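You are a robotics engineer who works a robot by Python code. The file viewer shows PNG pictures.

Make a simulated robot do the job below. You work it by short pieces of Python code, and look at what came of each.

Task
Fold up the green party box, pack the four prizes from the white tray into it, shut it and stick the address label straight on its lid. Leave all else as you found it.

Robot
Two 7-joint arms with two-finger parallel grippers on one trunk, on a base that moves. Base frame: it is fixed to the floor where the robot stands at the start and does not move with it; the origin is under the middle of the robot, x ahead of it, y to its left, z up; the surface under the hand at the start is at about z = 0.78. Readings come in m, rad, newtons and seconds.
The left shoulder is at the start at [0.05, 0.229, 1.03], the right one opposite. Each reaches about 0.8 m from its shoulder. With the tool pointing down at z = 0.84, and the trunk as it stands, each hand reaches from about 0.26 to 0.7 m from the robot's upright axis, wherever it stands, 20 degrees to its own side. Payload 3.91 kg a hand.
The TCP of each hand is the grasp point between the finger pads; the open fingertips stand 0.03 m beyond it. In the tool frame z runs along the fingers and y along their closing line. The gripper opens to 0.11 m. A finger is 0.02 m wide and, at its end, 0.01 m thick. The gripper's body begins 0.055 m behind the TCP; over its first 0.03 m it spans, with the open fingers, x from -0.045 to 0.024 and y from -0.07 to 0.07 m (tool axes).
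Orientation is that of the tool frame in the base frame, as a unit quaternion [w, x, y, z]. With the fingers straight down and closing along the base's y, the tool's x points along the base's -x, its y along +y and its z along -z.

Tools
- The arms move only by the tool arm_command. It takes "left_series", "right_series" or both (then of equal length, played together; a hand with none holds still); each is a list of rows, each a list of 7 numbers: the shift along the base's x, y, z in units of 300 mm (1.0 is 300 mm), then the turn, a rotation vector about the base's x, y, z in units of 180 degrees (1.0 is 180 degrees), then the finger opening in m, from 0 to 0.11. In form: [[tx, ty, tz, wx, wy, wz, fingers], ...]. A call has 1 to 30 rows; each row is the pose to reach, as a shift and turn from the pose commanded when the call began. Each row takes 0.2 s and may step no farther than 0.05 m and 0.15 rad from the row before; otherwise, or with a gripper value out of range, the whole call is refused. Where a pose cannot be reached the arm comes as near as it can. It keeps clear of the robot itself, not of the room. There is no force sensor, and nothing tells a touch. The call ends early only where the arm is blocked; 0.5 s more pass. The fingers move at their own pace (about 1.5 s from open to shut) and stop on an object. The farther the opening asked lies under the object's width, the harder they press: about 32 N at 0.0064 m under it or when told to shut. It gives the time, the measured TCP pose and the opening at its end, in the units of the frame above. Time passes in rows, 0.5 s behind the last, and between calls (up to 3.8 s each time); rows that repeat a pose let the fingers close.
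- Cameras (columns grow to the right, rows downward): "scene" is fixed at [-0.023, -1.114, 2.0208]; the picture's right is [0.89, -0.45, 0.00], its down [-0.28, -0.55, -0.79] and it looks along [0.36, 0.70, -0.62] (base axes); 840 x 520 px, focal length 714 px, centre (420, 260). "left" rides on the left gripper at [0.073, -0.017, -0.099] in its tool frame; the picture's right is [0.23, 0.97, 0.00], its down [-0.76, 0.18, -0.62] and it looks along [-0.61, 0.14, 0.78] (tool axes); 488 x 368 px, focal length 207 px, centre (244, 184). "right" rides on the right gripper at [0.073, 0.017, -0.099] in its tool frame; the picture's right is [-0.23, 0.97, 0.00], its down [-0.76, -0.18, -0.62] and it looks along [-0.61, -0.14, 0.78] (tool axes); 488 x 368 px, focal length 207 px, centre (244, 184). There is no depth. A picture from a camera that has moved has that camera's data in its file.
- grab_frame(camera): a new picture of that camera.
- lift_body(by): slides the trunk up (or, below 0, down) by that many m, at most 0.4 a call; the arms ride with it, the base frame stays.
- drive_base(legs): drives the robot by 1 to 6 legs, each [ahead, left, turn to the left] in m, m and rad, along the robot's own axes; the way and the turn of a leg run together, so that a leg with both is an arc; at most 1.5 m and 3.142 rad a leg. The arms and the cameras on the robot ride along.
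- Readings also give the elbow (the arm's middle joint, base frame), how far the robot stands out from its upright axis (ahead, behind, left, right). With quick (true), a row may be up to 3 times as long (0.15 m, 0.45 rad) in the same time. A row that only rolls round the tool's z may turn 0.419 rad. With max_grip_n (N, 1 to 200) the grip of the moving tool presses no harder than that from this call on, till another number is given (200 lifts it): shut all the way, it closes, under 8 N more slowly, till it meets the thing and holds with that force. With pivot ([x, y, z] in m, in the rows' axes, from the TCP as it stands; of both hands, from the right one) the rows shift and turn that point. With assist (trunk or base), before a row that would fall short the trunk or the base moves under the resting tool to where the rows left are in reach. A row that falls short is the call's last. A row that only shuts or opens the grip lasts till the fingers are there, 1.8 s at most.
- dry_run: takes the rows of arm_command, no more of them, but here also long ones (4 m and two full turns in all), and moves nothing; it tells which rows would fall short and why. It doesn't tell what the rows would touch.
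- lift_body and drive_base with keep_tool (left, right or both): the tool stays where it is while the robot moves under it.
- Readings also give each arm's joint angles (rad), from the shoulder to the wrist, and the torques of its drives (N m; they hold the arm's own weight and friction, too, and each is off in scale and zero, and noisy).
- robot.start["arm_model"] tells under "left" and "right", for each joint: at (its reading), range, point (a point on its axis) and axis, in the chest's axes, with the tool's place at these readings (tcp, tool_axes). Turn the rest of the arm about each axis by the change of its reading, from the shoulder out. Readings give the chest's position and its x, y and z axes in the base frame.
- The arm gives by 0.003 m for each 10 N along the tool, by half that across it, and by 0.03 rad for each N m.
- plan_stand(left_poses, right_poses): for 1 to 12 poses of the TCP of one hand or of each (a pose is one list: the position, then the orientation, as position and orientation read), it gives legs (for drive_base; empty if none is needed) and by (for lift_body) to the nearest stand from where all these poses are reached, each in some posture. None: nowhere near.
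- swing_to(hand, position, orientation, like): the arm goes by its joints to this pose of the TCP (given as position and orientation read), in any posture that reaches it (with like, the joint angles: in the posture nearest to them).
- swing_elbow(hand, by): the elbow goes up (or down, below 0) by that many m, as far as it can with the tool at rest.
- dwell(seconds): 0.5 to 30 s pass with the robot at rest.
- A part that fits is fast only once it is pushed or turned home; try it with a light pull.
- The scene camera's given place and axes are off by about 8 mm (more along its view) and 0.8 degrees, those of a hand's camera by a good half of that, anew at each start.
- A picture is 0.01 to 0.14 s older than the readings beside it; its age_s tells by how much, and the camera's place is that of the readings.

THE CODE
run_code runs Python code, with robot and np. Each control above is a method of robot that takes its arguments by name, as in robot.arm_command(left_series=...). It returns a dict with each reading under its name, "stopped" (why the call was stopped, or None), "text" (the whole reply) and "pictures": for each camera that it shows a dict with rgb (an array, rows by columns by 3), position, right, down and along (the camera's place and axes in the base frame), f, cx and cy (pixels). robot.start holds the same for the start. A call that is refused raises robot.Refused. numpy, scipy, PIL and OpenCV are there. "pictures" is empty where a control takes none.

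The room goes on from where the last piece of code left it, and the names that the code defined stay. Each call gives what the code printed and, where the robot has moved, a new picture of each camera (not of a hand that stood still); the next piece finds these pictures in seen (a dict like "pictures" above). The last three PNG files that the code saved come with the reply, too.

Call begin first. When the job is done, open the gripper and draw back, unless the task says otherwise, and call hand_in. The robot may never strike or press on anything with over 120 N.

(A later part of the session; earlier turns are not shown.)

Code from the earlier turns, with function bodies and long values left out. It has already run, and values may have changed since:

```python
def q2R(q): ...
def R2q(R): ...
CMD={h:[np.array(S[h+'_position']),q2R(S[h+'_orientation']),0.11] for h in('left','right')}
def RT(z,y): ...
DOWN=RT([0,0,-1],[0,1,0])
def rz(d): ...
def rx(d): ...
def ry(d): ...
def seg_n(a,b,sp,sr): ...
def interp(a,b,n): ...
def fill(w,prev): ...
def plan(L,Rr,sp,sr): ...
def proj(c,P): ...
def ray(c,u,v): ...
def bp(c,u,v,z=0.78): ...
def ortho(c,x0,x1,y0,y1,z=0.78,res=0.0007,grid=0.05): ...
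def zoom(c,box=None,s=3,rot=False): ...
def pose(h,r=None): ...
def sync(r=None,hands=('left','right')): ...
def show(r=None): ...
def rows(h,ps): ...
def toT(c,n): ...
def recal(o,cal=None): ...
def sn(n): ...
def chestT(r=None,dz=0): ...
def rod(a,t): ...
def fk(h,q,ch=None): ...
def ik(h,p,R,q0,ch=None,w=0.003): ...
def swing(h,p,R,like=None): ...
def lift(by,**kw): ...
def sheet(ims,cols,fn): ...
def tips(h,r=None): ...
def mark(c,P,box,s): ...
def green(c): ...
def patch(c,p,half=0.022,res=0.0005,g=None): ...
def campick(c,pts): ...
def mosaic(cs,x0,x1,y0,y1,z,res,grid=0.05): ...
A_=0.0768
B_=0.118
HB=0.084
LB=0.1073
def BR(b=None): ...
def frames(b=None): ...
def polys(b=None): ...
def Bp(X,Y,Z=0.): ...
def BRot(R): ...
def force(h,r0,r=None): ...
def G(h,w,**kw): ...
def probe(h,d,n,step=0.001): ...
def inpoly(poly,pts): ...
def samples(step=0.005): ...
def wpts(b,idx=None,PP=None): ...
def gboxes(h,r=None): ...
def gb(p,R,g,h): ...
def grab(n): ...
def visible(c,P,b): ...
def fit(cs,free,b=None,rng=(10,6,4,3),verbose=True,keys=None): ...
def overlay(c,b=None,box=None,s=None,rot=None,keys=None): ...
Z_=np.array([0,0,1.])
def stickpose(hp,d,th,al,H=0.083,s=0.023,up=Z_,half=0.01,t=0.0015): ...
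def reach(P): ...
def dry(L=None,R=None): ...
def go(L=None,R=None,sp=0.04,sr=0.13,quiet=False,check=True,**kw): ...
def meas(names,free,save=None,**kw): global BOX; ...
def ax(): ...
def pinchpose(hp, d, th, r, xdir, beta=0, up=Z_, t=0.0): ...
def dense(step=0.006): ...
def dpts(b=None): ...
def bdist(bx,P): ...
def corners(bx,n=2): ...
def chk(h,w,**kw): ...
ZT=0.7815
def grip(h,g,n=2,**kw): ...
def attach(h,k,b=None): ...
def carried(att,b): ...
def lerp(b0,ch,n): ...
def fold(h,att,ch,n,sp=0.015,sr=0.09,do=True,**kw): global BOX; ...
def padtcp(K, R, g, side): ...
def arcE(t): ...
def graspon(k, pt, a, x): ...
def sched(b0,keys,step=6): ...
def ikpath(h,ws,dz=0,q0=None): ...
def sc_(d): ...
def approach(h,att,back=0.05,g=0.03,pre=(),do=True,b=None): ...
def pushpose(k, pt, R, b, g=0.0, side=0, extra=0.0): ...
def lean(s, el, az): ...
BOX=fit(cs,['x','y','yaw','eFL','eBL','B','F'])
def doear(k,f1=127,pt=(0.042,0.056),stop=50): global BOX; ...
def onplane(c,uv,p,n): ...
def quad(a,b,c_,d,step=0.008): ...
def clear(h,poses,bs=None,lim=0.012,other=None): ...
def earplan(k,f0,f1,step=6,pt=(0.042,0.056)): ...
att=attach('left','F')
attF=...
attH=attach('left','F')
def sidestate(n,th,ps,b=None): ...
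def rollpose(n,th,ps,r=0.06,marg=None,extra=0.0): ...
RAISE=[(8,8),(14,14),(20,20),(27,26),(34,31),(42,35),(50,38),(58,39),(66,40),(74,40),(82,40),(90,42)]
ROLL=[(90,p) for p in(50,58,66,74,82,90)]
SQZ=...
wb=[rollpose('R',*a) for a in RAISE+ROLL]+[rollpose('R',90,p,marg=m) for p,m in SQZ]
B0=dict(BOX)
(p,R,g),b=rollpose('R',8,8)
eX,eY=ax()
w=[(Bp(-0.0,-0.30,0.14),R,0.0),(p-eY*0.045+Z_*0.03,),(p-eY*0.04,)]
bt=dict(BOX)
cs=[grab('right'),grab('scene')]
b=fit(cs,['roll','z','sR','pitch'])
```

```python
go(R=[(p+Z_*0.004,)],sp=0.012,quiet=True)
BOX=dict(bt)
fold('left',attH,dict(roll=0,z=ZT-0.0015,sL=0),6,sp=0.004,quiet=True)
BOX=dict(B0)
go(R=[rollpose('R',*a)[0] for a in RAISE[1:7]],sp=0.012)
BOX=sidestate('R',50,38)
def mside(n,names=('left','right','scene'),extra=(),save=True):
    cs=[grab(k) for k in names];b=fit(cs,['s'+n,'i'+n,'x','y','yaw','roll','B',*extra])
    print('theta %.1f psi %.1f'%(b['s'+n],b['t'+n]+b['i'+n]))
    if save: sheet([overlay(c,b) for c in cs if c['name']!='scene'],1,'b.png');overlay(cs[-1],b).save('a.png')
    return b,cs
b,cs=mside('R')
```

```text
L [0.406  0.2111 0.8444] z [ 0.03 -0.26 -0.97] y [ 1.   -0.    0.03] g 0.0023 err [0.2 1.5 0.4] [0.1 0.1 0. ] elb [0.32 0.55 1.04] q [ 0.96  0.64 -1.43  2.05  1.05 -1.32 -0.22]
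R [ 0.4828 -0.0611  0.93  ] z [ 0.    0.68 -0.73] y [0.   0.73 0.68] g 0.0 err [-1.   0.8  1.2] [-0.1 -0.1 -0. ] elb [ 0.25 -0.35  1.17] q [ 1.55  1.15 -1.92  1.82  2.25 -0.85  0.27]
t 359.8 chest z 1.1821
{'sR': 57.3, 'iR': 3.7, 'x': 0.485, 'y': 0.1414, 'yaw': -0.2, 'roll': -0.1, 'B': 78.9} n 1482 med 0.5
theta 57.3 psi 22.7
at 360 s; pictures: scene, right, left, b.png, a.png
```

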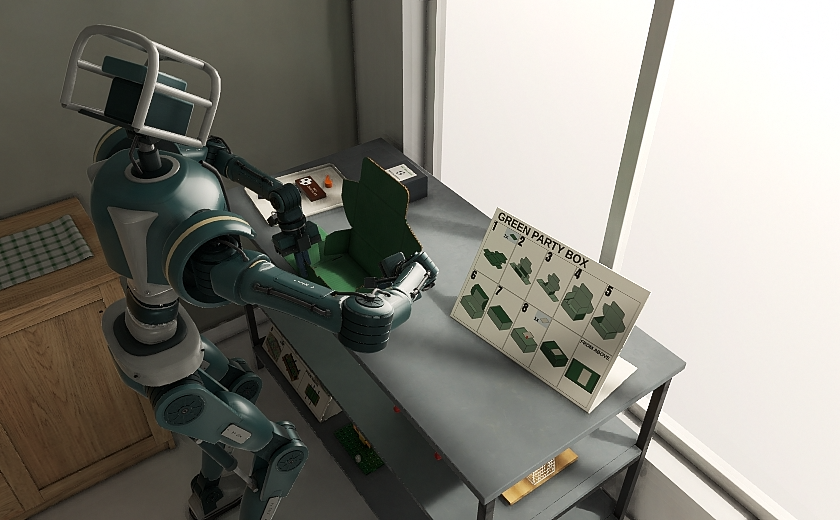

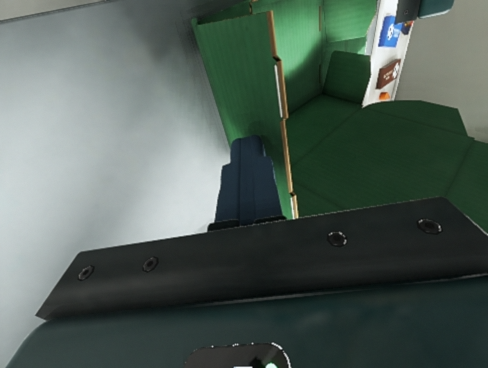

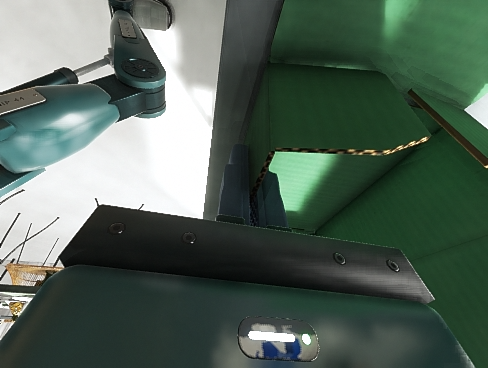

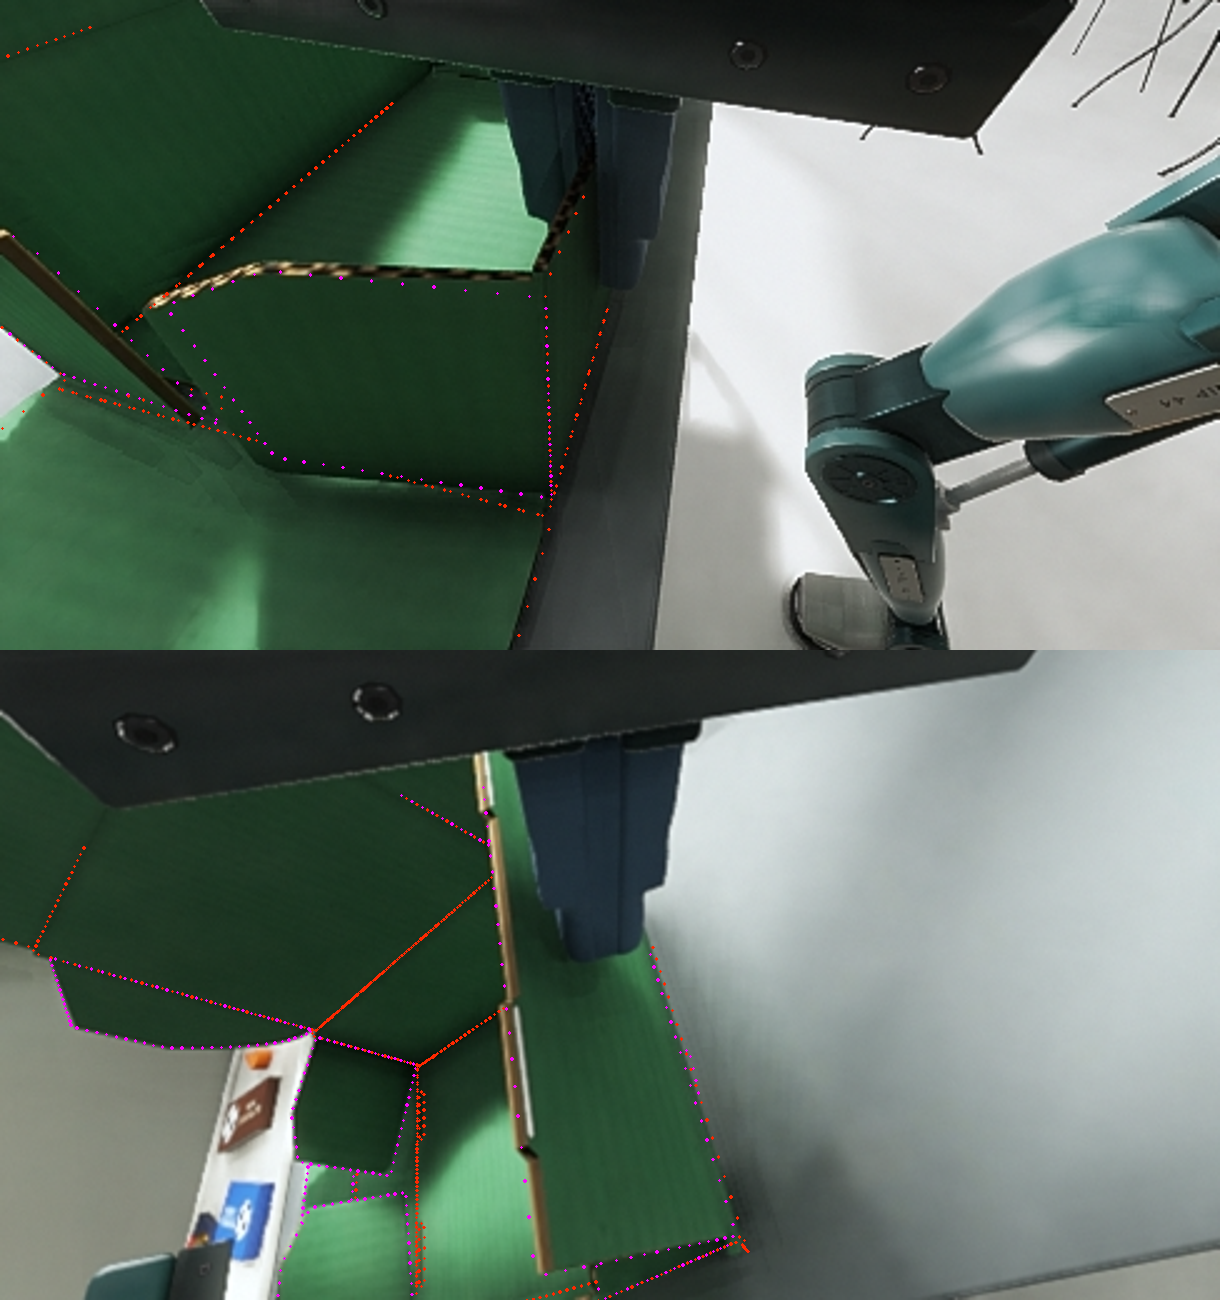

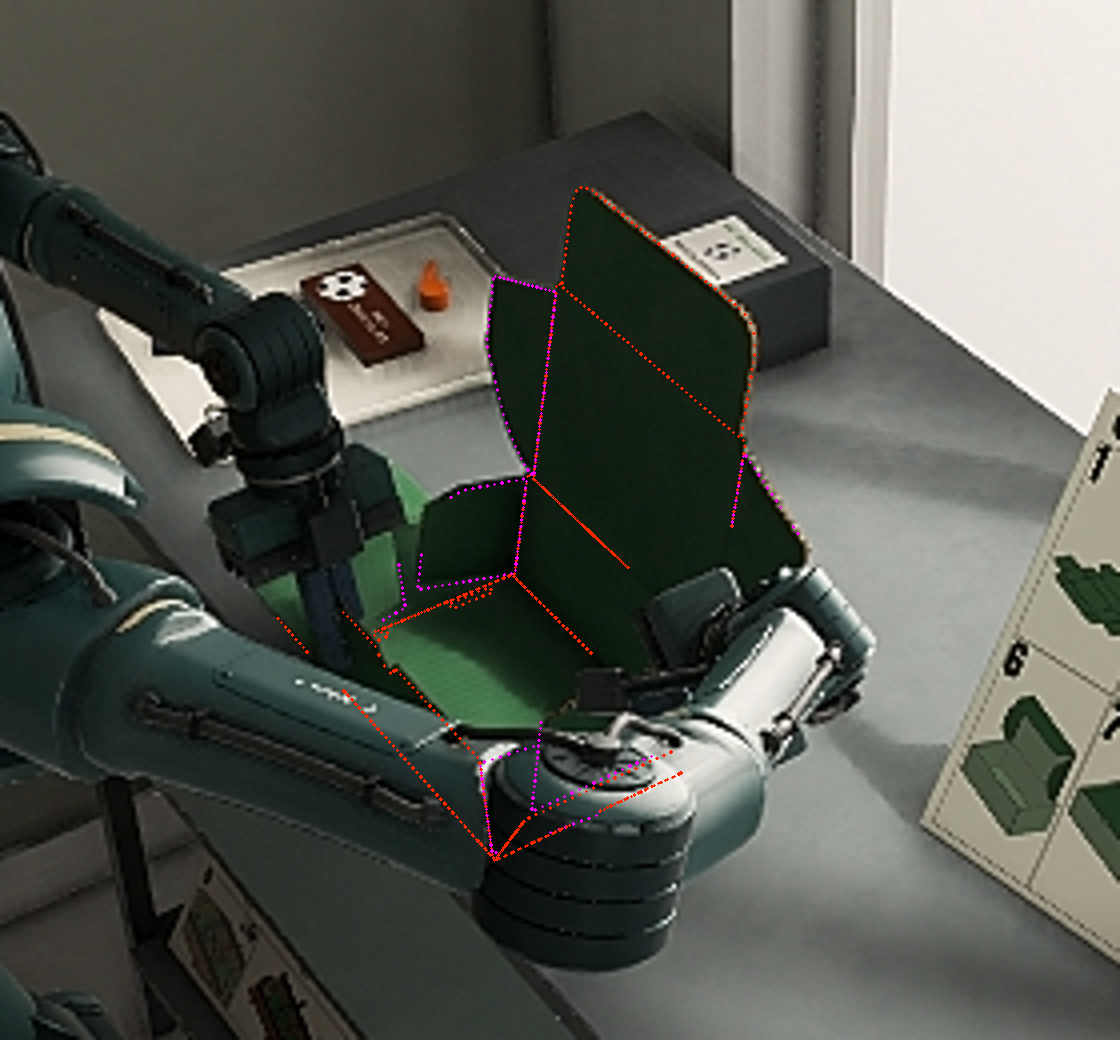

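```python
BOX=dict(B0)
def rollpose(n,th,ps,r=0.06,marg=None,extra=0.0):
    s=1 if n=='L' else -1;b=sidestate(n,th,ps);al=th+ps
    el=np.interp(al,[85,160],[45,90]);R=lean(s,el,0);Rm=R.as_matrix();y0=B_+0.089
    g=np.interp(al,[120,160],[0,0.082])
    if al<el:
        M,t=frames(b)['i'+n];E=M@np.array([0,s*(y0+0.083),-0.0015])+t
        p=E+Rm[:,2]*(0.083-r)-Rm@np.array([0,-s*0.01,0.030])
    else:
        if marg is not None:
            p=pushpose('i'+n,(0,s*(y0+r)),R,b,0.0,-s,extra);di=s*((p-Bp(0,0,0))@ax()[1]);g=B_+0.0015+marg-di
        p=pushpose('i'+n,(0,s*(y0+r)),R,b,g,-s,extra)
    return (p,R,g),b
go(R=[rollpose('R',t,25)[0] for t in(64,72,80,86,90)],sp=0.012)
BOX=sidestate('R',90,25);b,cs=mside('R',save=False);overlay(cs[1],b).save('c.png')
go(R=[rollpose('R',t,p_)[0] for t,p_ in((80,20),(70,14),(60,8),(50,3),(38,0))],sp=0.02,quiet=True)
BOX=sidestate('R',48,0);b,cs=mside('R');BOX.update({k:b[k] for k in('sR','iR','B')})
attDR=graspon('dR',(A_+HB+0.092,-LB-0.062),(np.sin(.26),-np.cos(.26)),(-1,0))
approach('right',attDR,0.055,0.035,pre=[(Bp(0.0,-0.29,0.22),)],do=False)
```

```text
L [0.406  0.2112 0.8444] z [ 0.03 -0.26 -0.97] y [ 1.   -0.    0.03] g 0.0023 err [0.2 1.6 0.4] [0.  0.  0.1] elb [0.32 0.55 1.04] q [ 0.96  0.64 -1.43  2.05  1.05 -1.32 -0.22]
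R [0.4829 0.0305 0.9508] z [ 0.    0.45 -0.89] y [0.   0.89 0.45] g 0.0 err [-1.2  0.9 -0.3] [-0.1 -0.1 -0.1] elb [ 0.33 -0.3   1.22] q [ 1.78  0.83 -2.03  1.93  1.89 -0.83  0.92]
t 362.0 chest z 1.1828
{'sR': 89.5, 'iR': 17.5, 'x': 0.4853, 'y': 0.1429, 'yaw': 0.1, 'roll': 0.3, 'B': 79.2} n 1359 med 0.49
theta 89.5 psi 30.0
{'sR': 41.8, 'iR': 12.7, 'x': 0.485, 'y': 0.1416, 'yaw': -0.1, 'roll': -0.3, 'B': 79.2} n 1444 med 0.5
theta 41.8 psi 12.7
clear: free of 33
ok
at 364 s; pictures: scene, right, c.png, b.png, a.png
```

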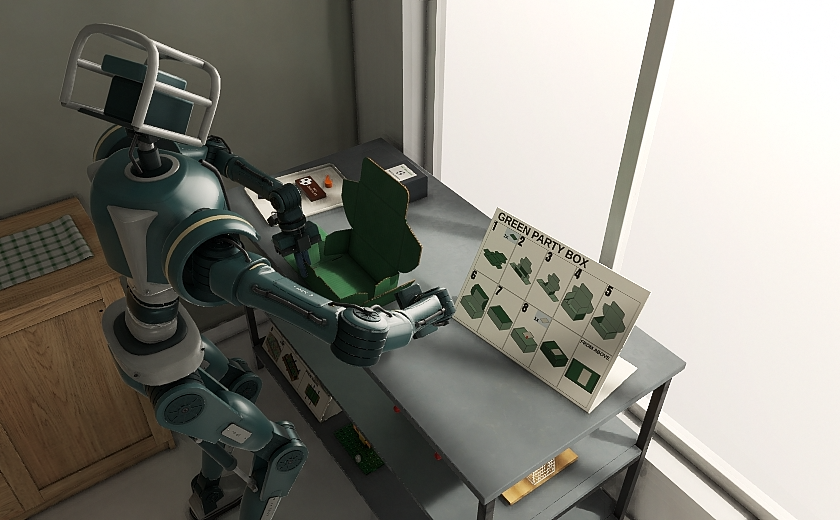

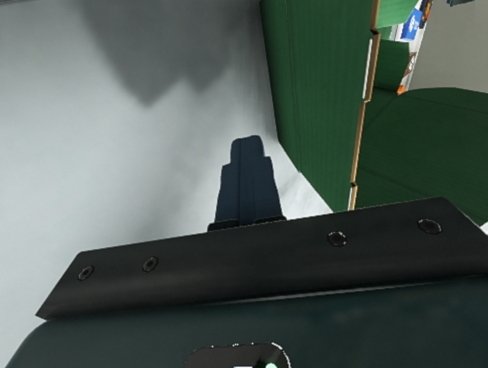

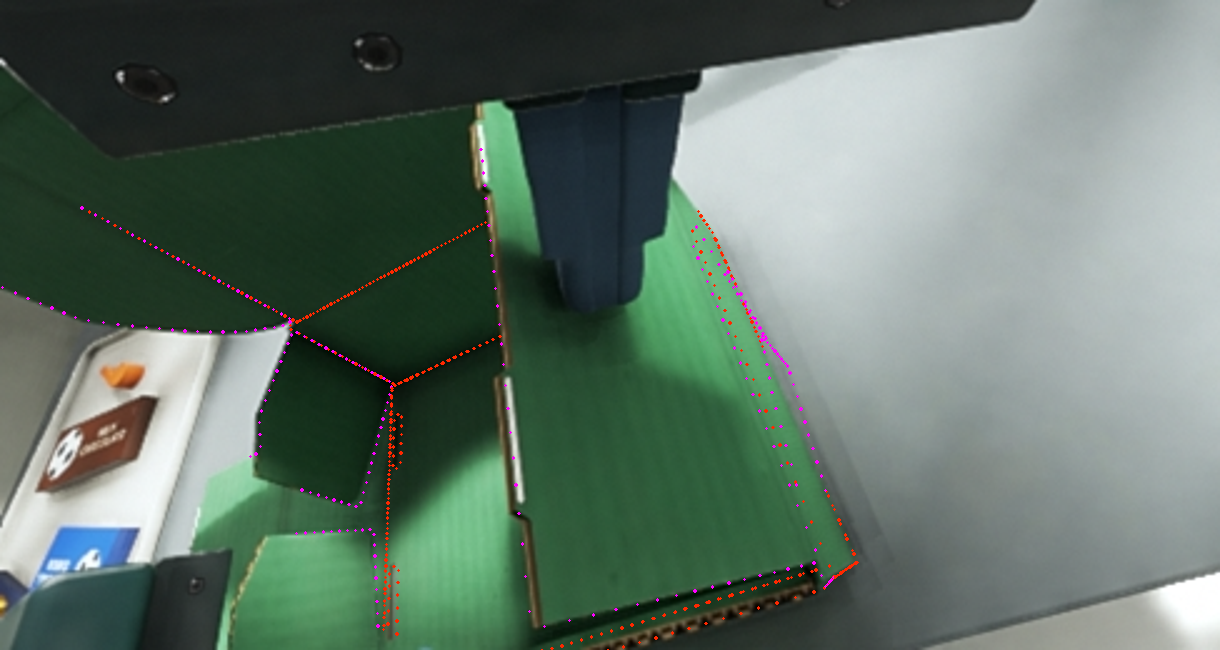

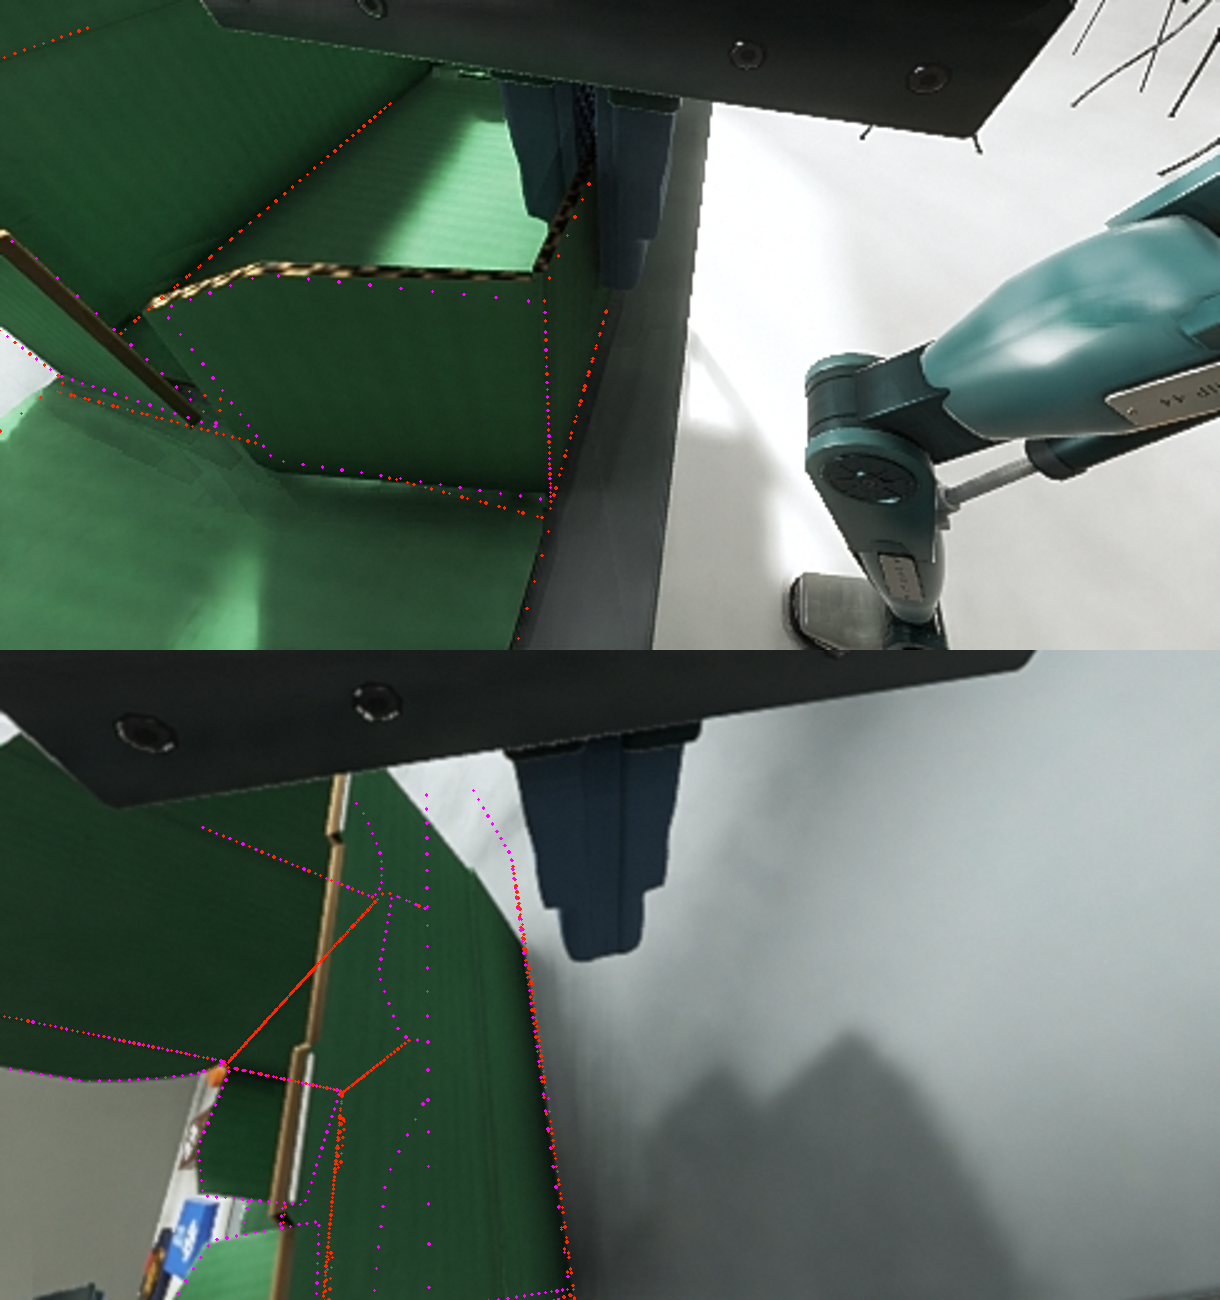

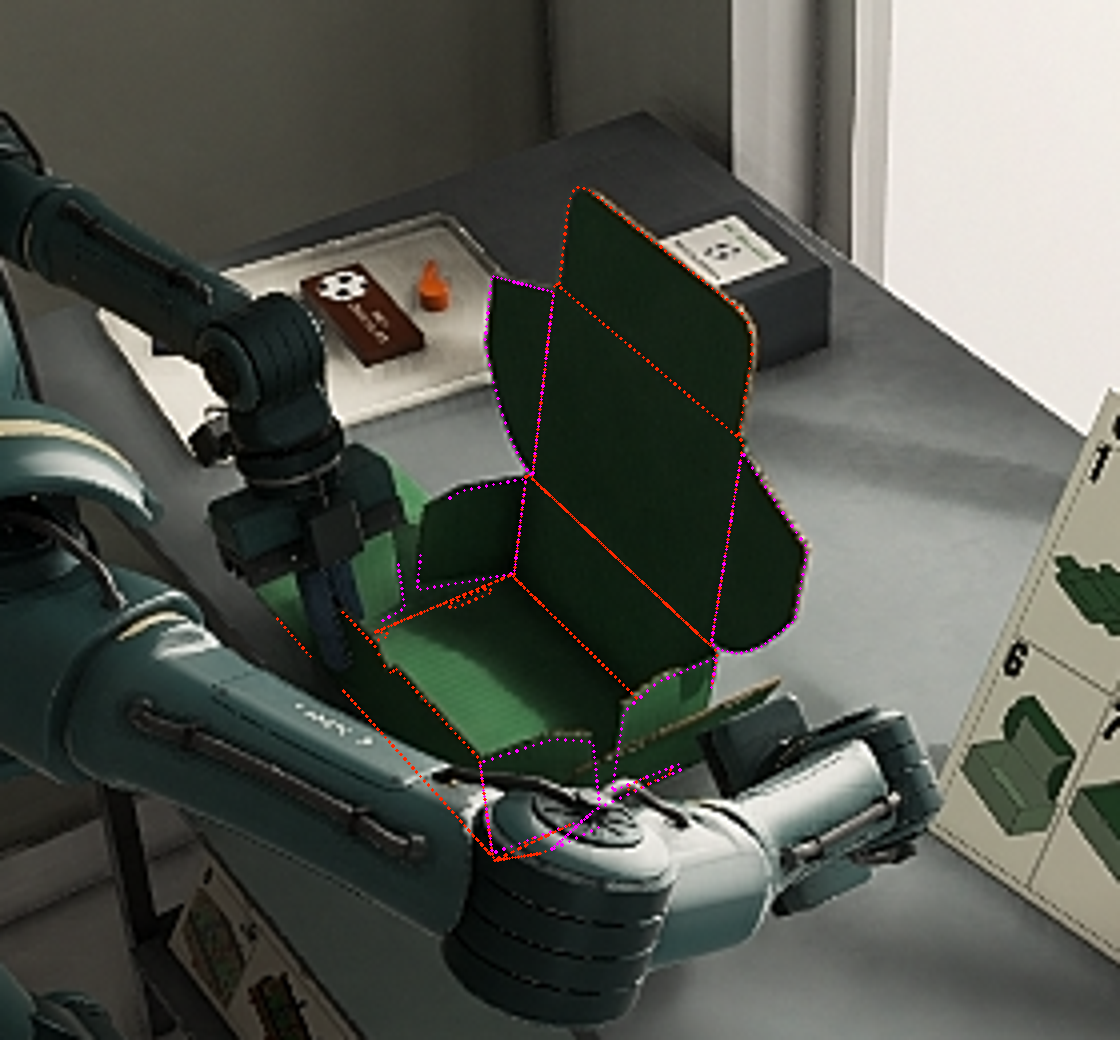

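```python
BOX.update(sR=56,tR=2,iR=2);b,cs=mside('R',save=False);BOX.update({k:b[k] for k in('sR','iR','B')})
approach('right',attDR,0.055,0.035,pre=[(Bp(0.0,-0.31,0.2),)])
grip('right',0.0);att=attach('right','lid')
fold('right',att,dict(B=91),4,do=False)
fold('right',att,dict(B=91),4,quiet=True)
fold('right',att,dict(B=86),4,sp=0.003,quiet=True)
grip('right',0.01);grip('right',0.05)
a=-CMD['right'][1].apply([0,0,1])
go(R=[(CMD['right'][0]+a*0.06,)],sp=0.015,quiet=True)
cs=meas(['right','scene'],['B','lid','sR'],1)
```

```text
{'sR': 54.3, 'iR': 1.8, 'x': 0.4847, 'y': 0.1417, 'yaw': -0.2, 'roll': -0.1, 'B': 79.1} n 1439 med 0.5
theta 54.3 psi 3.8
clear: free of 32
ok
L [0.4057 0.2108 0.8443] z [ 0.03 -0.25 -0.97] y [ 1.   -0.    0.03] g 0.0023 err [-0.   1.2  0.3] [0.3 0.1 0. ] elb [0.32 0.55 1.04] q [ 0.96  0.64 -1.43  2.04  1.05 -1.32 -0.22]
R [ 0.5928 -0.0259  0.9544] z [-0.04  0.97 -0.25] y [-0.98  0.01  0.18] g 0.035 err [-0.5  0.5 -0.1] [ 0.2 -0.2 -0.1] elb [ 0.31 -0.27  1.05] q [ 0.94  0.73 -1.04  1.1   2.47 -1.32 -1.46]
t 369.4 chest z 1.1841
right grip 0.0022
clear: tip+/dR -0mm@0, fin+/dR -0mm@0, fin-/dR -0mm@2, tip-/dR -0mm@2 of 4
ok
right grip 0.0102
right grip 0.0501
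{'B': 85.0, 'lid': 0.1, 'sR': 51.7} n 1433 med 0.5
at 376 s; pictures: scene, right, b.png, a.png
```

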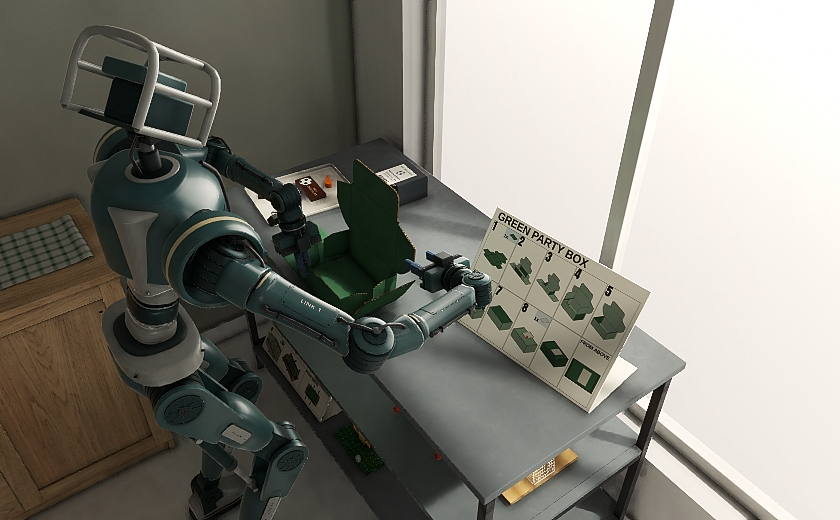

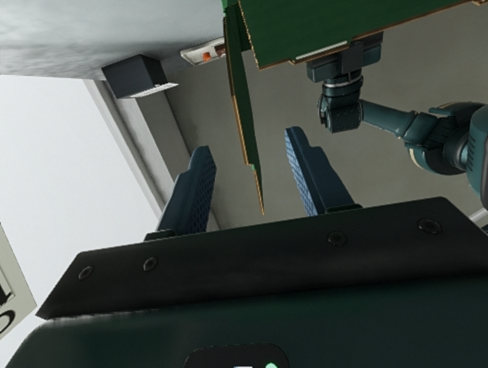

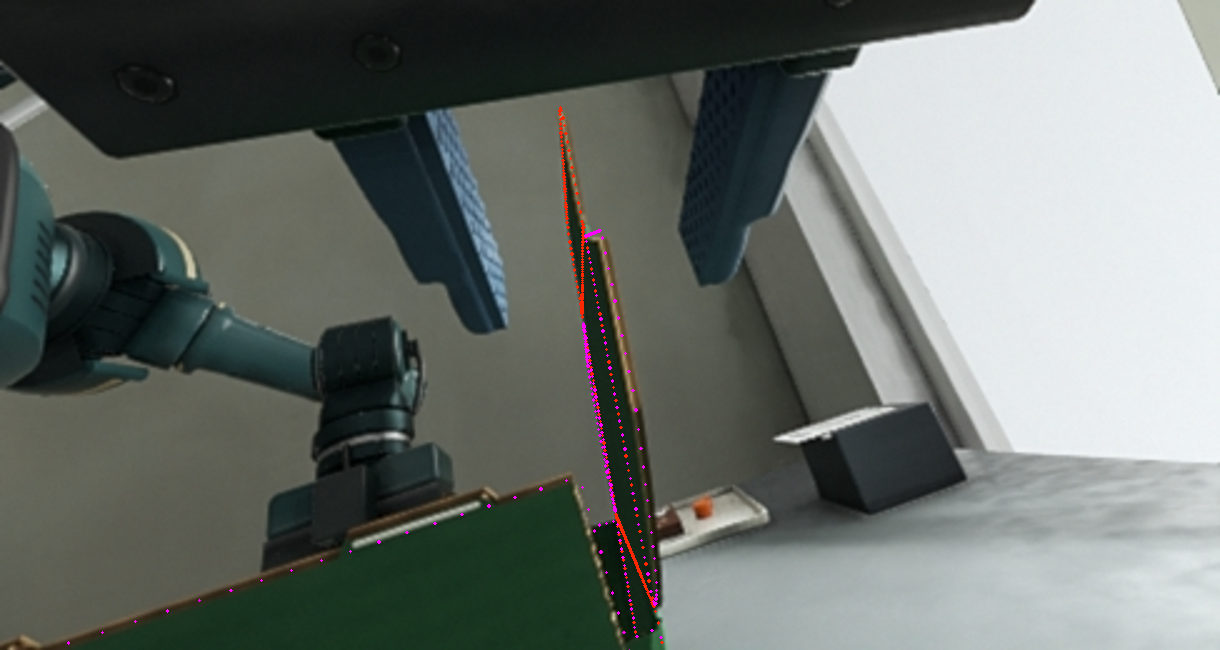

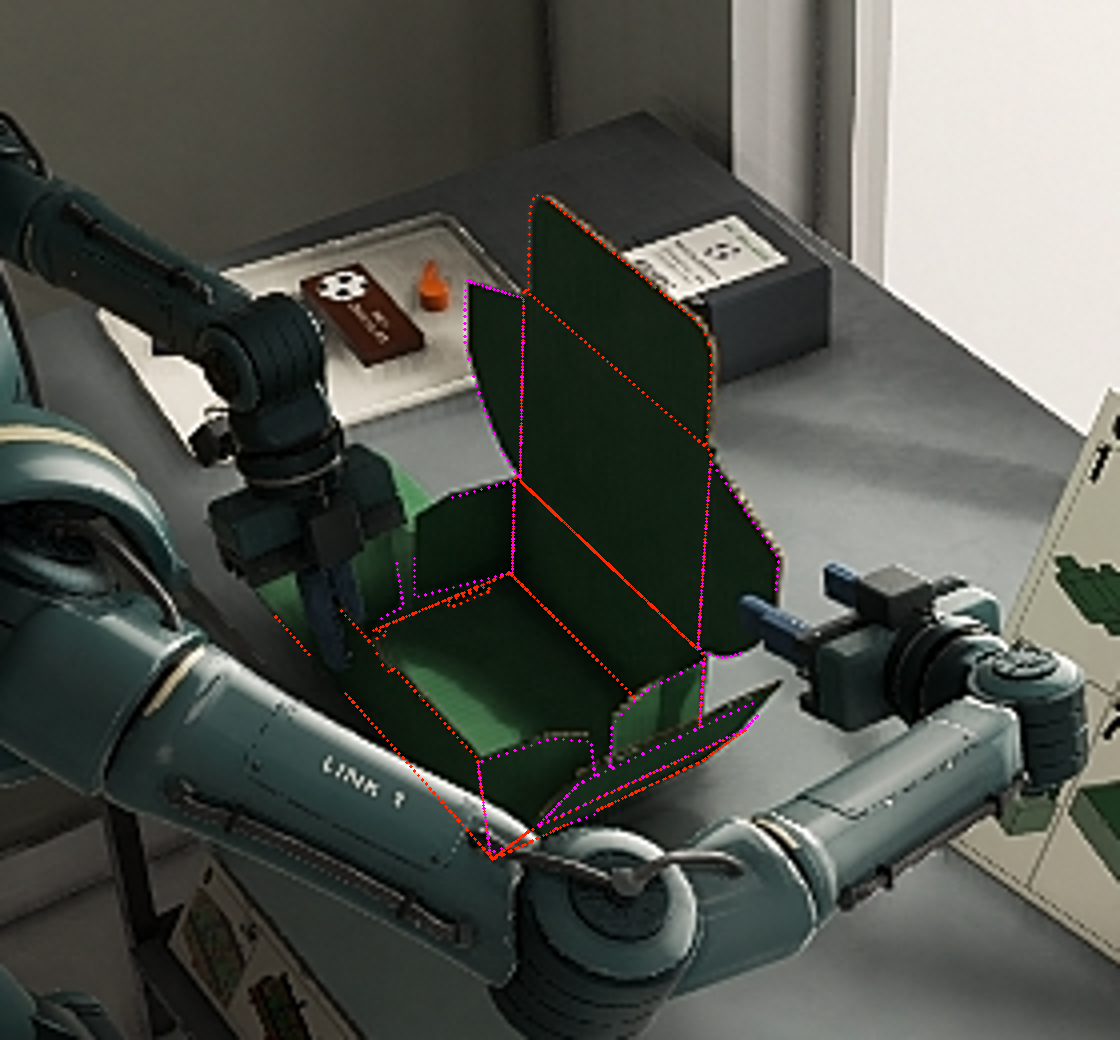

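```python
BOX.update(sR=54,tR=2,iR=3,x=0.485,y=0.1422,yaw=0.0);B0=dict(BOX)
(p,R,g),_=rollpose('R',42,2)
w=[(Bp(0.0,-0.31,0.2),None,0.0),(p+[0,-0.02,0.03],R),(p,)]
if not chk('right',w): go(R=w,sp=0.025,quiet=True)
go(R=[rollpose('R',*a)[0] for a in((52,4),(60,10),(68,16),(76,22),(84,27),(90,30),(90,38),(90,46),(90,54),(90,62),(90,70))],sp=0.008,sr=0.06)
BOX=sidestate('R',90,70);b,cs=mside('R')
```

```text
clear: free of 33
ok
L [0.4057 0.211  0.8443] z [ 0.03 -0.25 -0.97] y [ 1.   -0.    0.03] g 0.0023 err [0.  1.4 0.3] [0.2 0.  0.2] elb [0.32 0.55 1.04] q [ 0.96  0.64 -1.42  2.05  1.06 -1.33 -0.21]
R [0.4839 0.0383 0.9244] z [ 0.  0. -1.] y [-0.  1.  0.] g 0.082 err [-1.1  1.6  1.4] [ 0.1 -0.1  0.1] elb [ 0.37 -0.24  1.14] q [ 1.41  0.61 -1.58  1.85  1.41 -1.51  1.24]
t 388.0 chest z 1.1794
{'sR': 89.2, 'iR': 33.0, 'x': 0.4842, 'y': 0.1428, 'yaw': 0.4, 'roll': 0.3, 'B': 84.4} n 1103 med 0.52
theta 89.2 psi 68.0
at 388 s; pictures: scene, right, b.png, a.png
```

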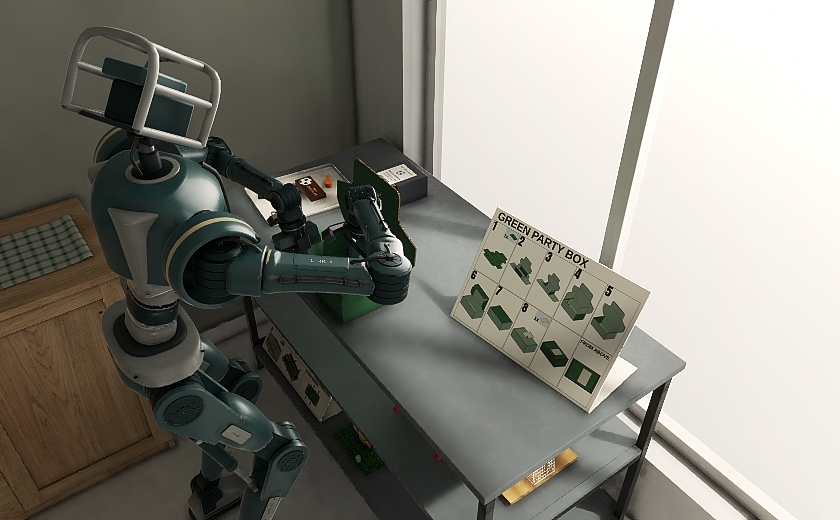

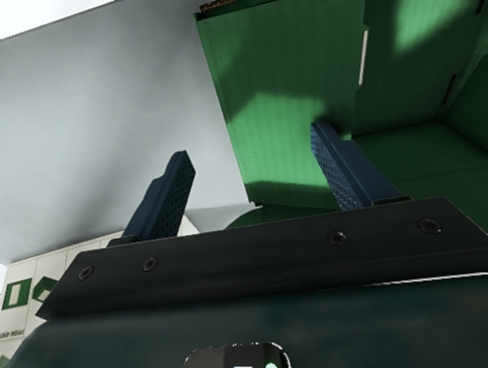

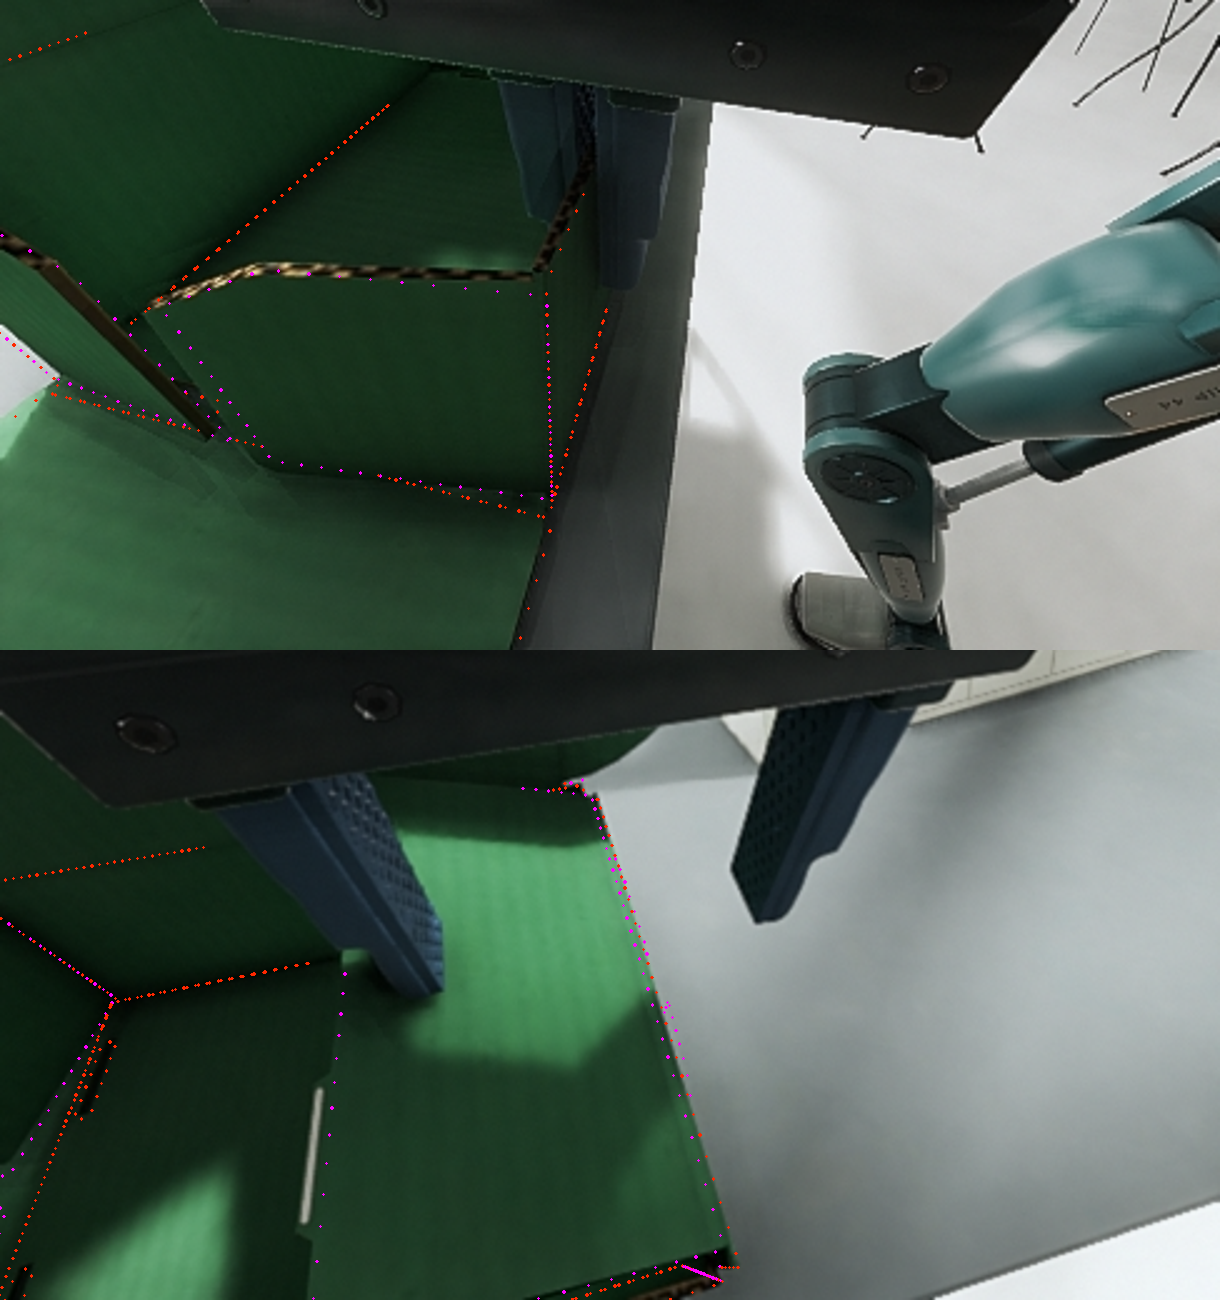

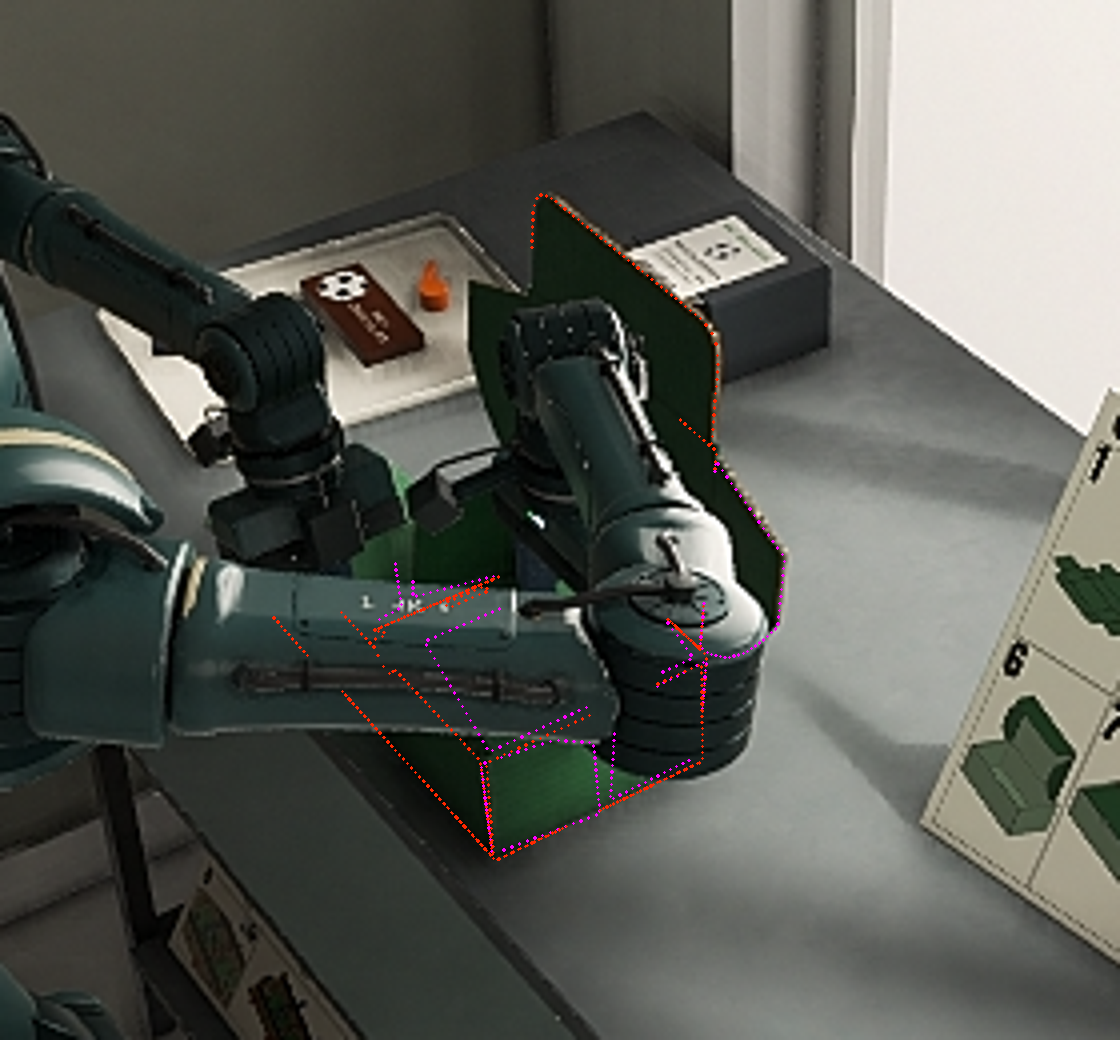

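```python
BOX={**B0,'y':0.1428}
w=[rollpose('R',90,p_)[0] for p_ in(78,85,91)]+[rollpose('R',90,p_,marg=m)[0] for p_,m in((98,0.009),(105,0.0045),(113,0.002),(121,0.001))]
print([round(x[2],4) for x in w])
go(R=w,sp=0.02)
B1=dict(BOX);BOX=sidestate('R',90,121);b,cs=mside('R')
```

```text
[np.float64(0.082), np.float64(0.082), np.float64(0.082), np.float64(0.0694), np.float64(0.064), np.float64(0.0597), np.float64(0.0558)]
L [0.4057 0.211  0.8443] z [ 0.03 -0.25 -0.97] y [ 1.   -0.    0.03] g 0.0023 err [0.  1.4 0.3] [0.2 0.2 0.2] elb [0.32 0.55 1.03] q [ 0.96  0.64 -1.42  2.05  1.06 -1.33 -0.21]
R [0.4849 0.0514 0.8701] z [ 0.  0. -1.] y [0. 1. 0.] g 0.0555 err [-0.1  1.2 -0.2] [ 0.1 -0.1 -0.1] elb [ 0.37 -0.23  1.11] q [ 1.31  0.56 -1.63  1.78  1.31 -1.43  1.25]
t 389.7 chest z 1.1793
{'sR': 90.9, 'iR': 55.3, 'x': 0.4843, 'y': 0.1429, 'yaw': 0.4, 'roll': 0.5, 'B': 85.2} n 942 med 0.49
theta 90.9 psi 115.8
at 390 s; pictures: scene, right, b.png, a.png
```

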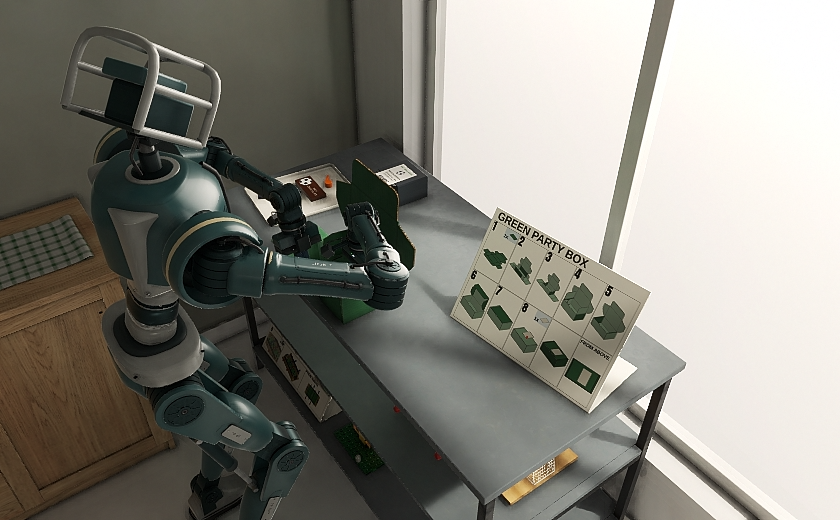

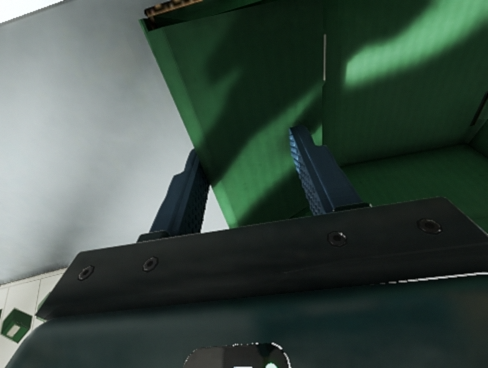

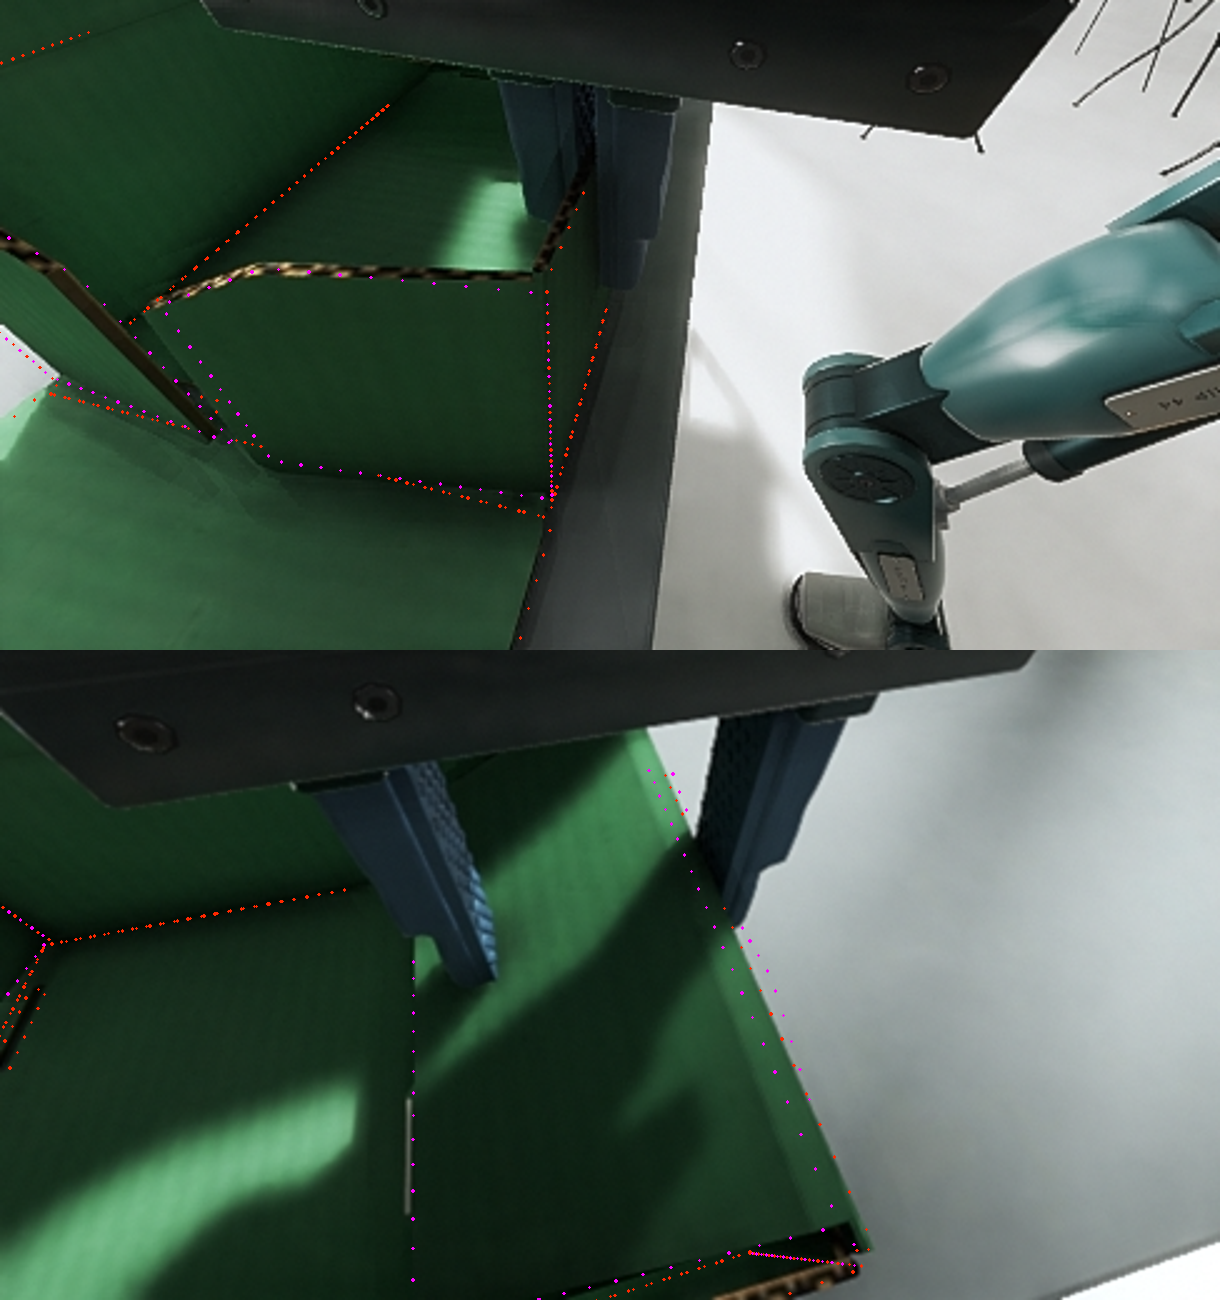

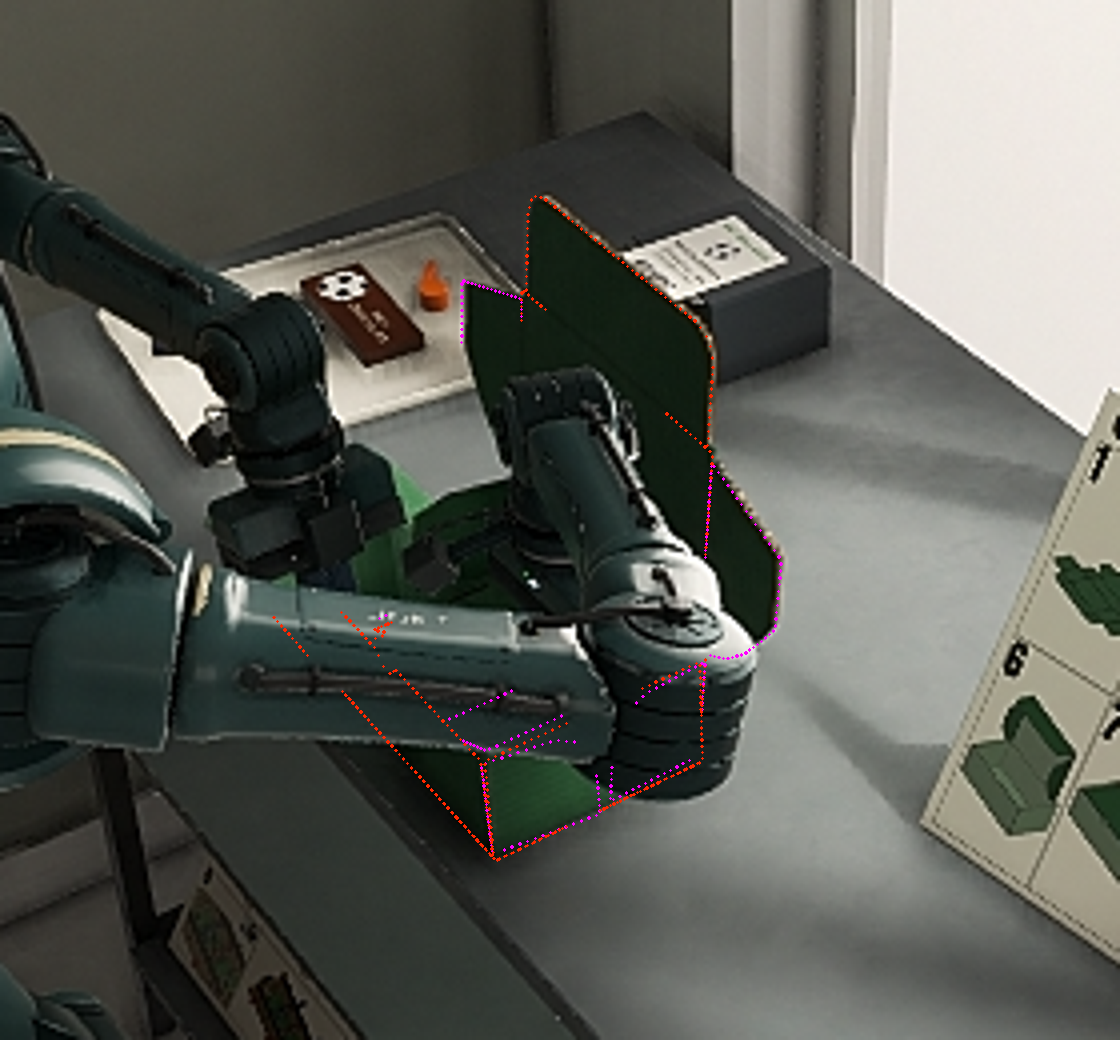

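```python
BOX=dict(B1)
def squeeze(n,steps,r=0.06):
    h='left' if n=='L' else 'right';w=[];g=CMD[h][2]
    for p_,m in steps:
        p,R,g1=rollpose(n,90,p_,r=r,marg=m)[0];w+=[(p,R,g),(p,R,g1)];g=g1
    return G(h,w,sp=0.02)
squeeze('R',[(129,0.001),(137,0.001),(144,0.001),(151,0.001),(158,0.001)])
BOX=sidestate('R',90,158);b,cs=mside('R')
```

```text
L [0.4056 0.2109 0.8443] z [ 0.03 -0.25 -0.97] y [ 1.   -0.    0.03] g 0.0023 err [-0.1  1.3  0.3] [0.2 0.2 0.2] elb [0.32 0.55 1.03] q [ 0.96  0.64 -1.42  2.05  1.06 -1.33 -0.21]
R [0.4845 0.0378 0.8437] z [ 0.  0. -1.] y [-0.  1.  0.] g 0.0297 err [-0.5 -0.1  1. ] [ 0.2 -0.   0.2] elb [ 0.37 -0.23  1.09] q [ 1.26  0.58 -1.65  1.76  1.27 -1.38  1.21]
t 393.4 chest z 1.1794
{'sR': 90.9, 'iR': 76.6, 'x': 0.4838, 'y': 0.1413, 'yaw': -0.1, 'roll': 0.1, 'B': 86.6} n 877 med 0.48
theta 90.9 psi 155.6
at 393 s; pictures: scene, right, b.png, a.png
```

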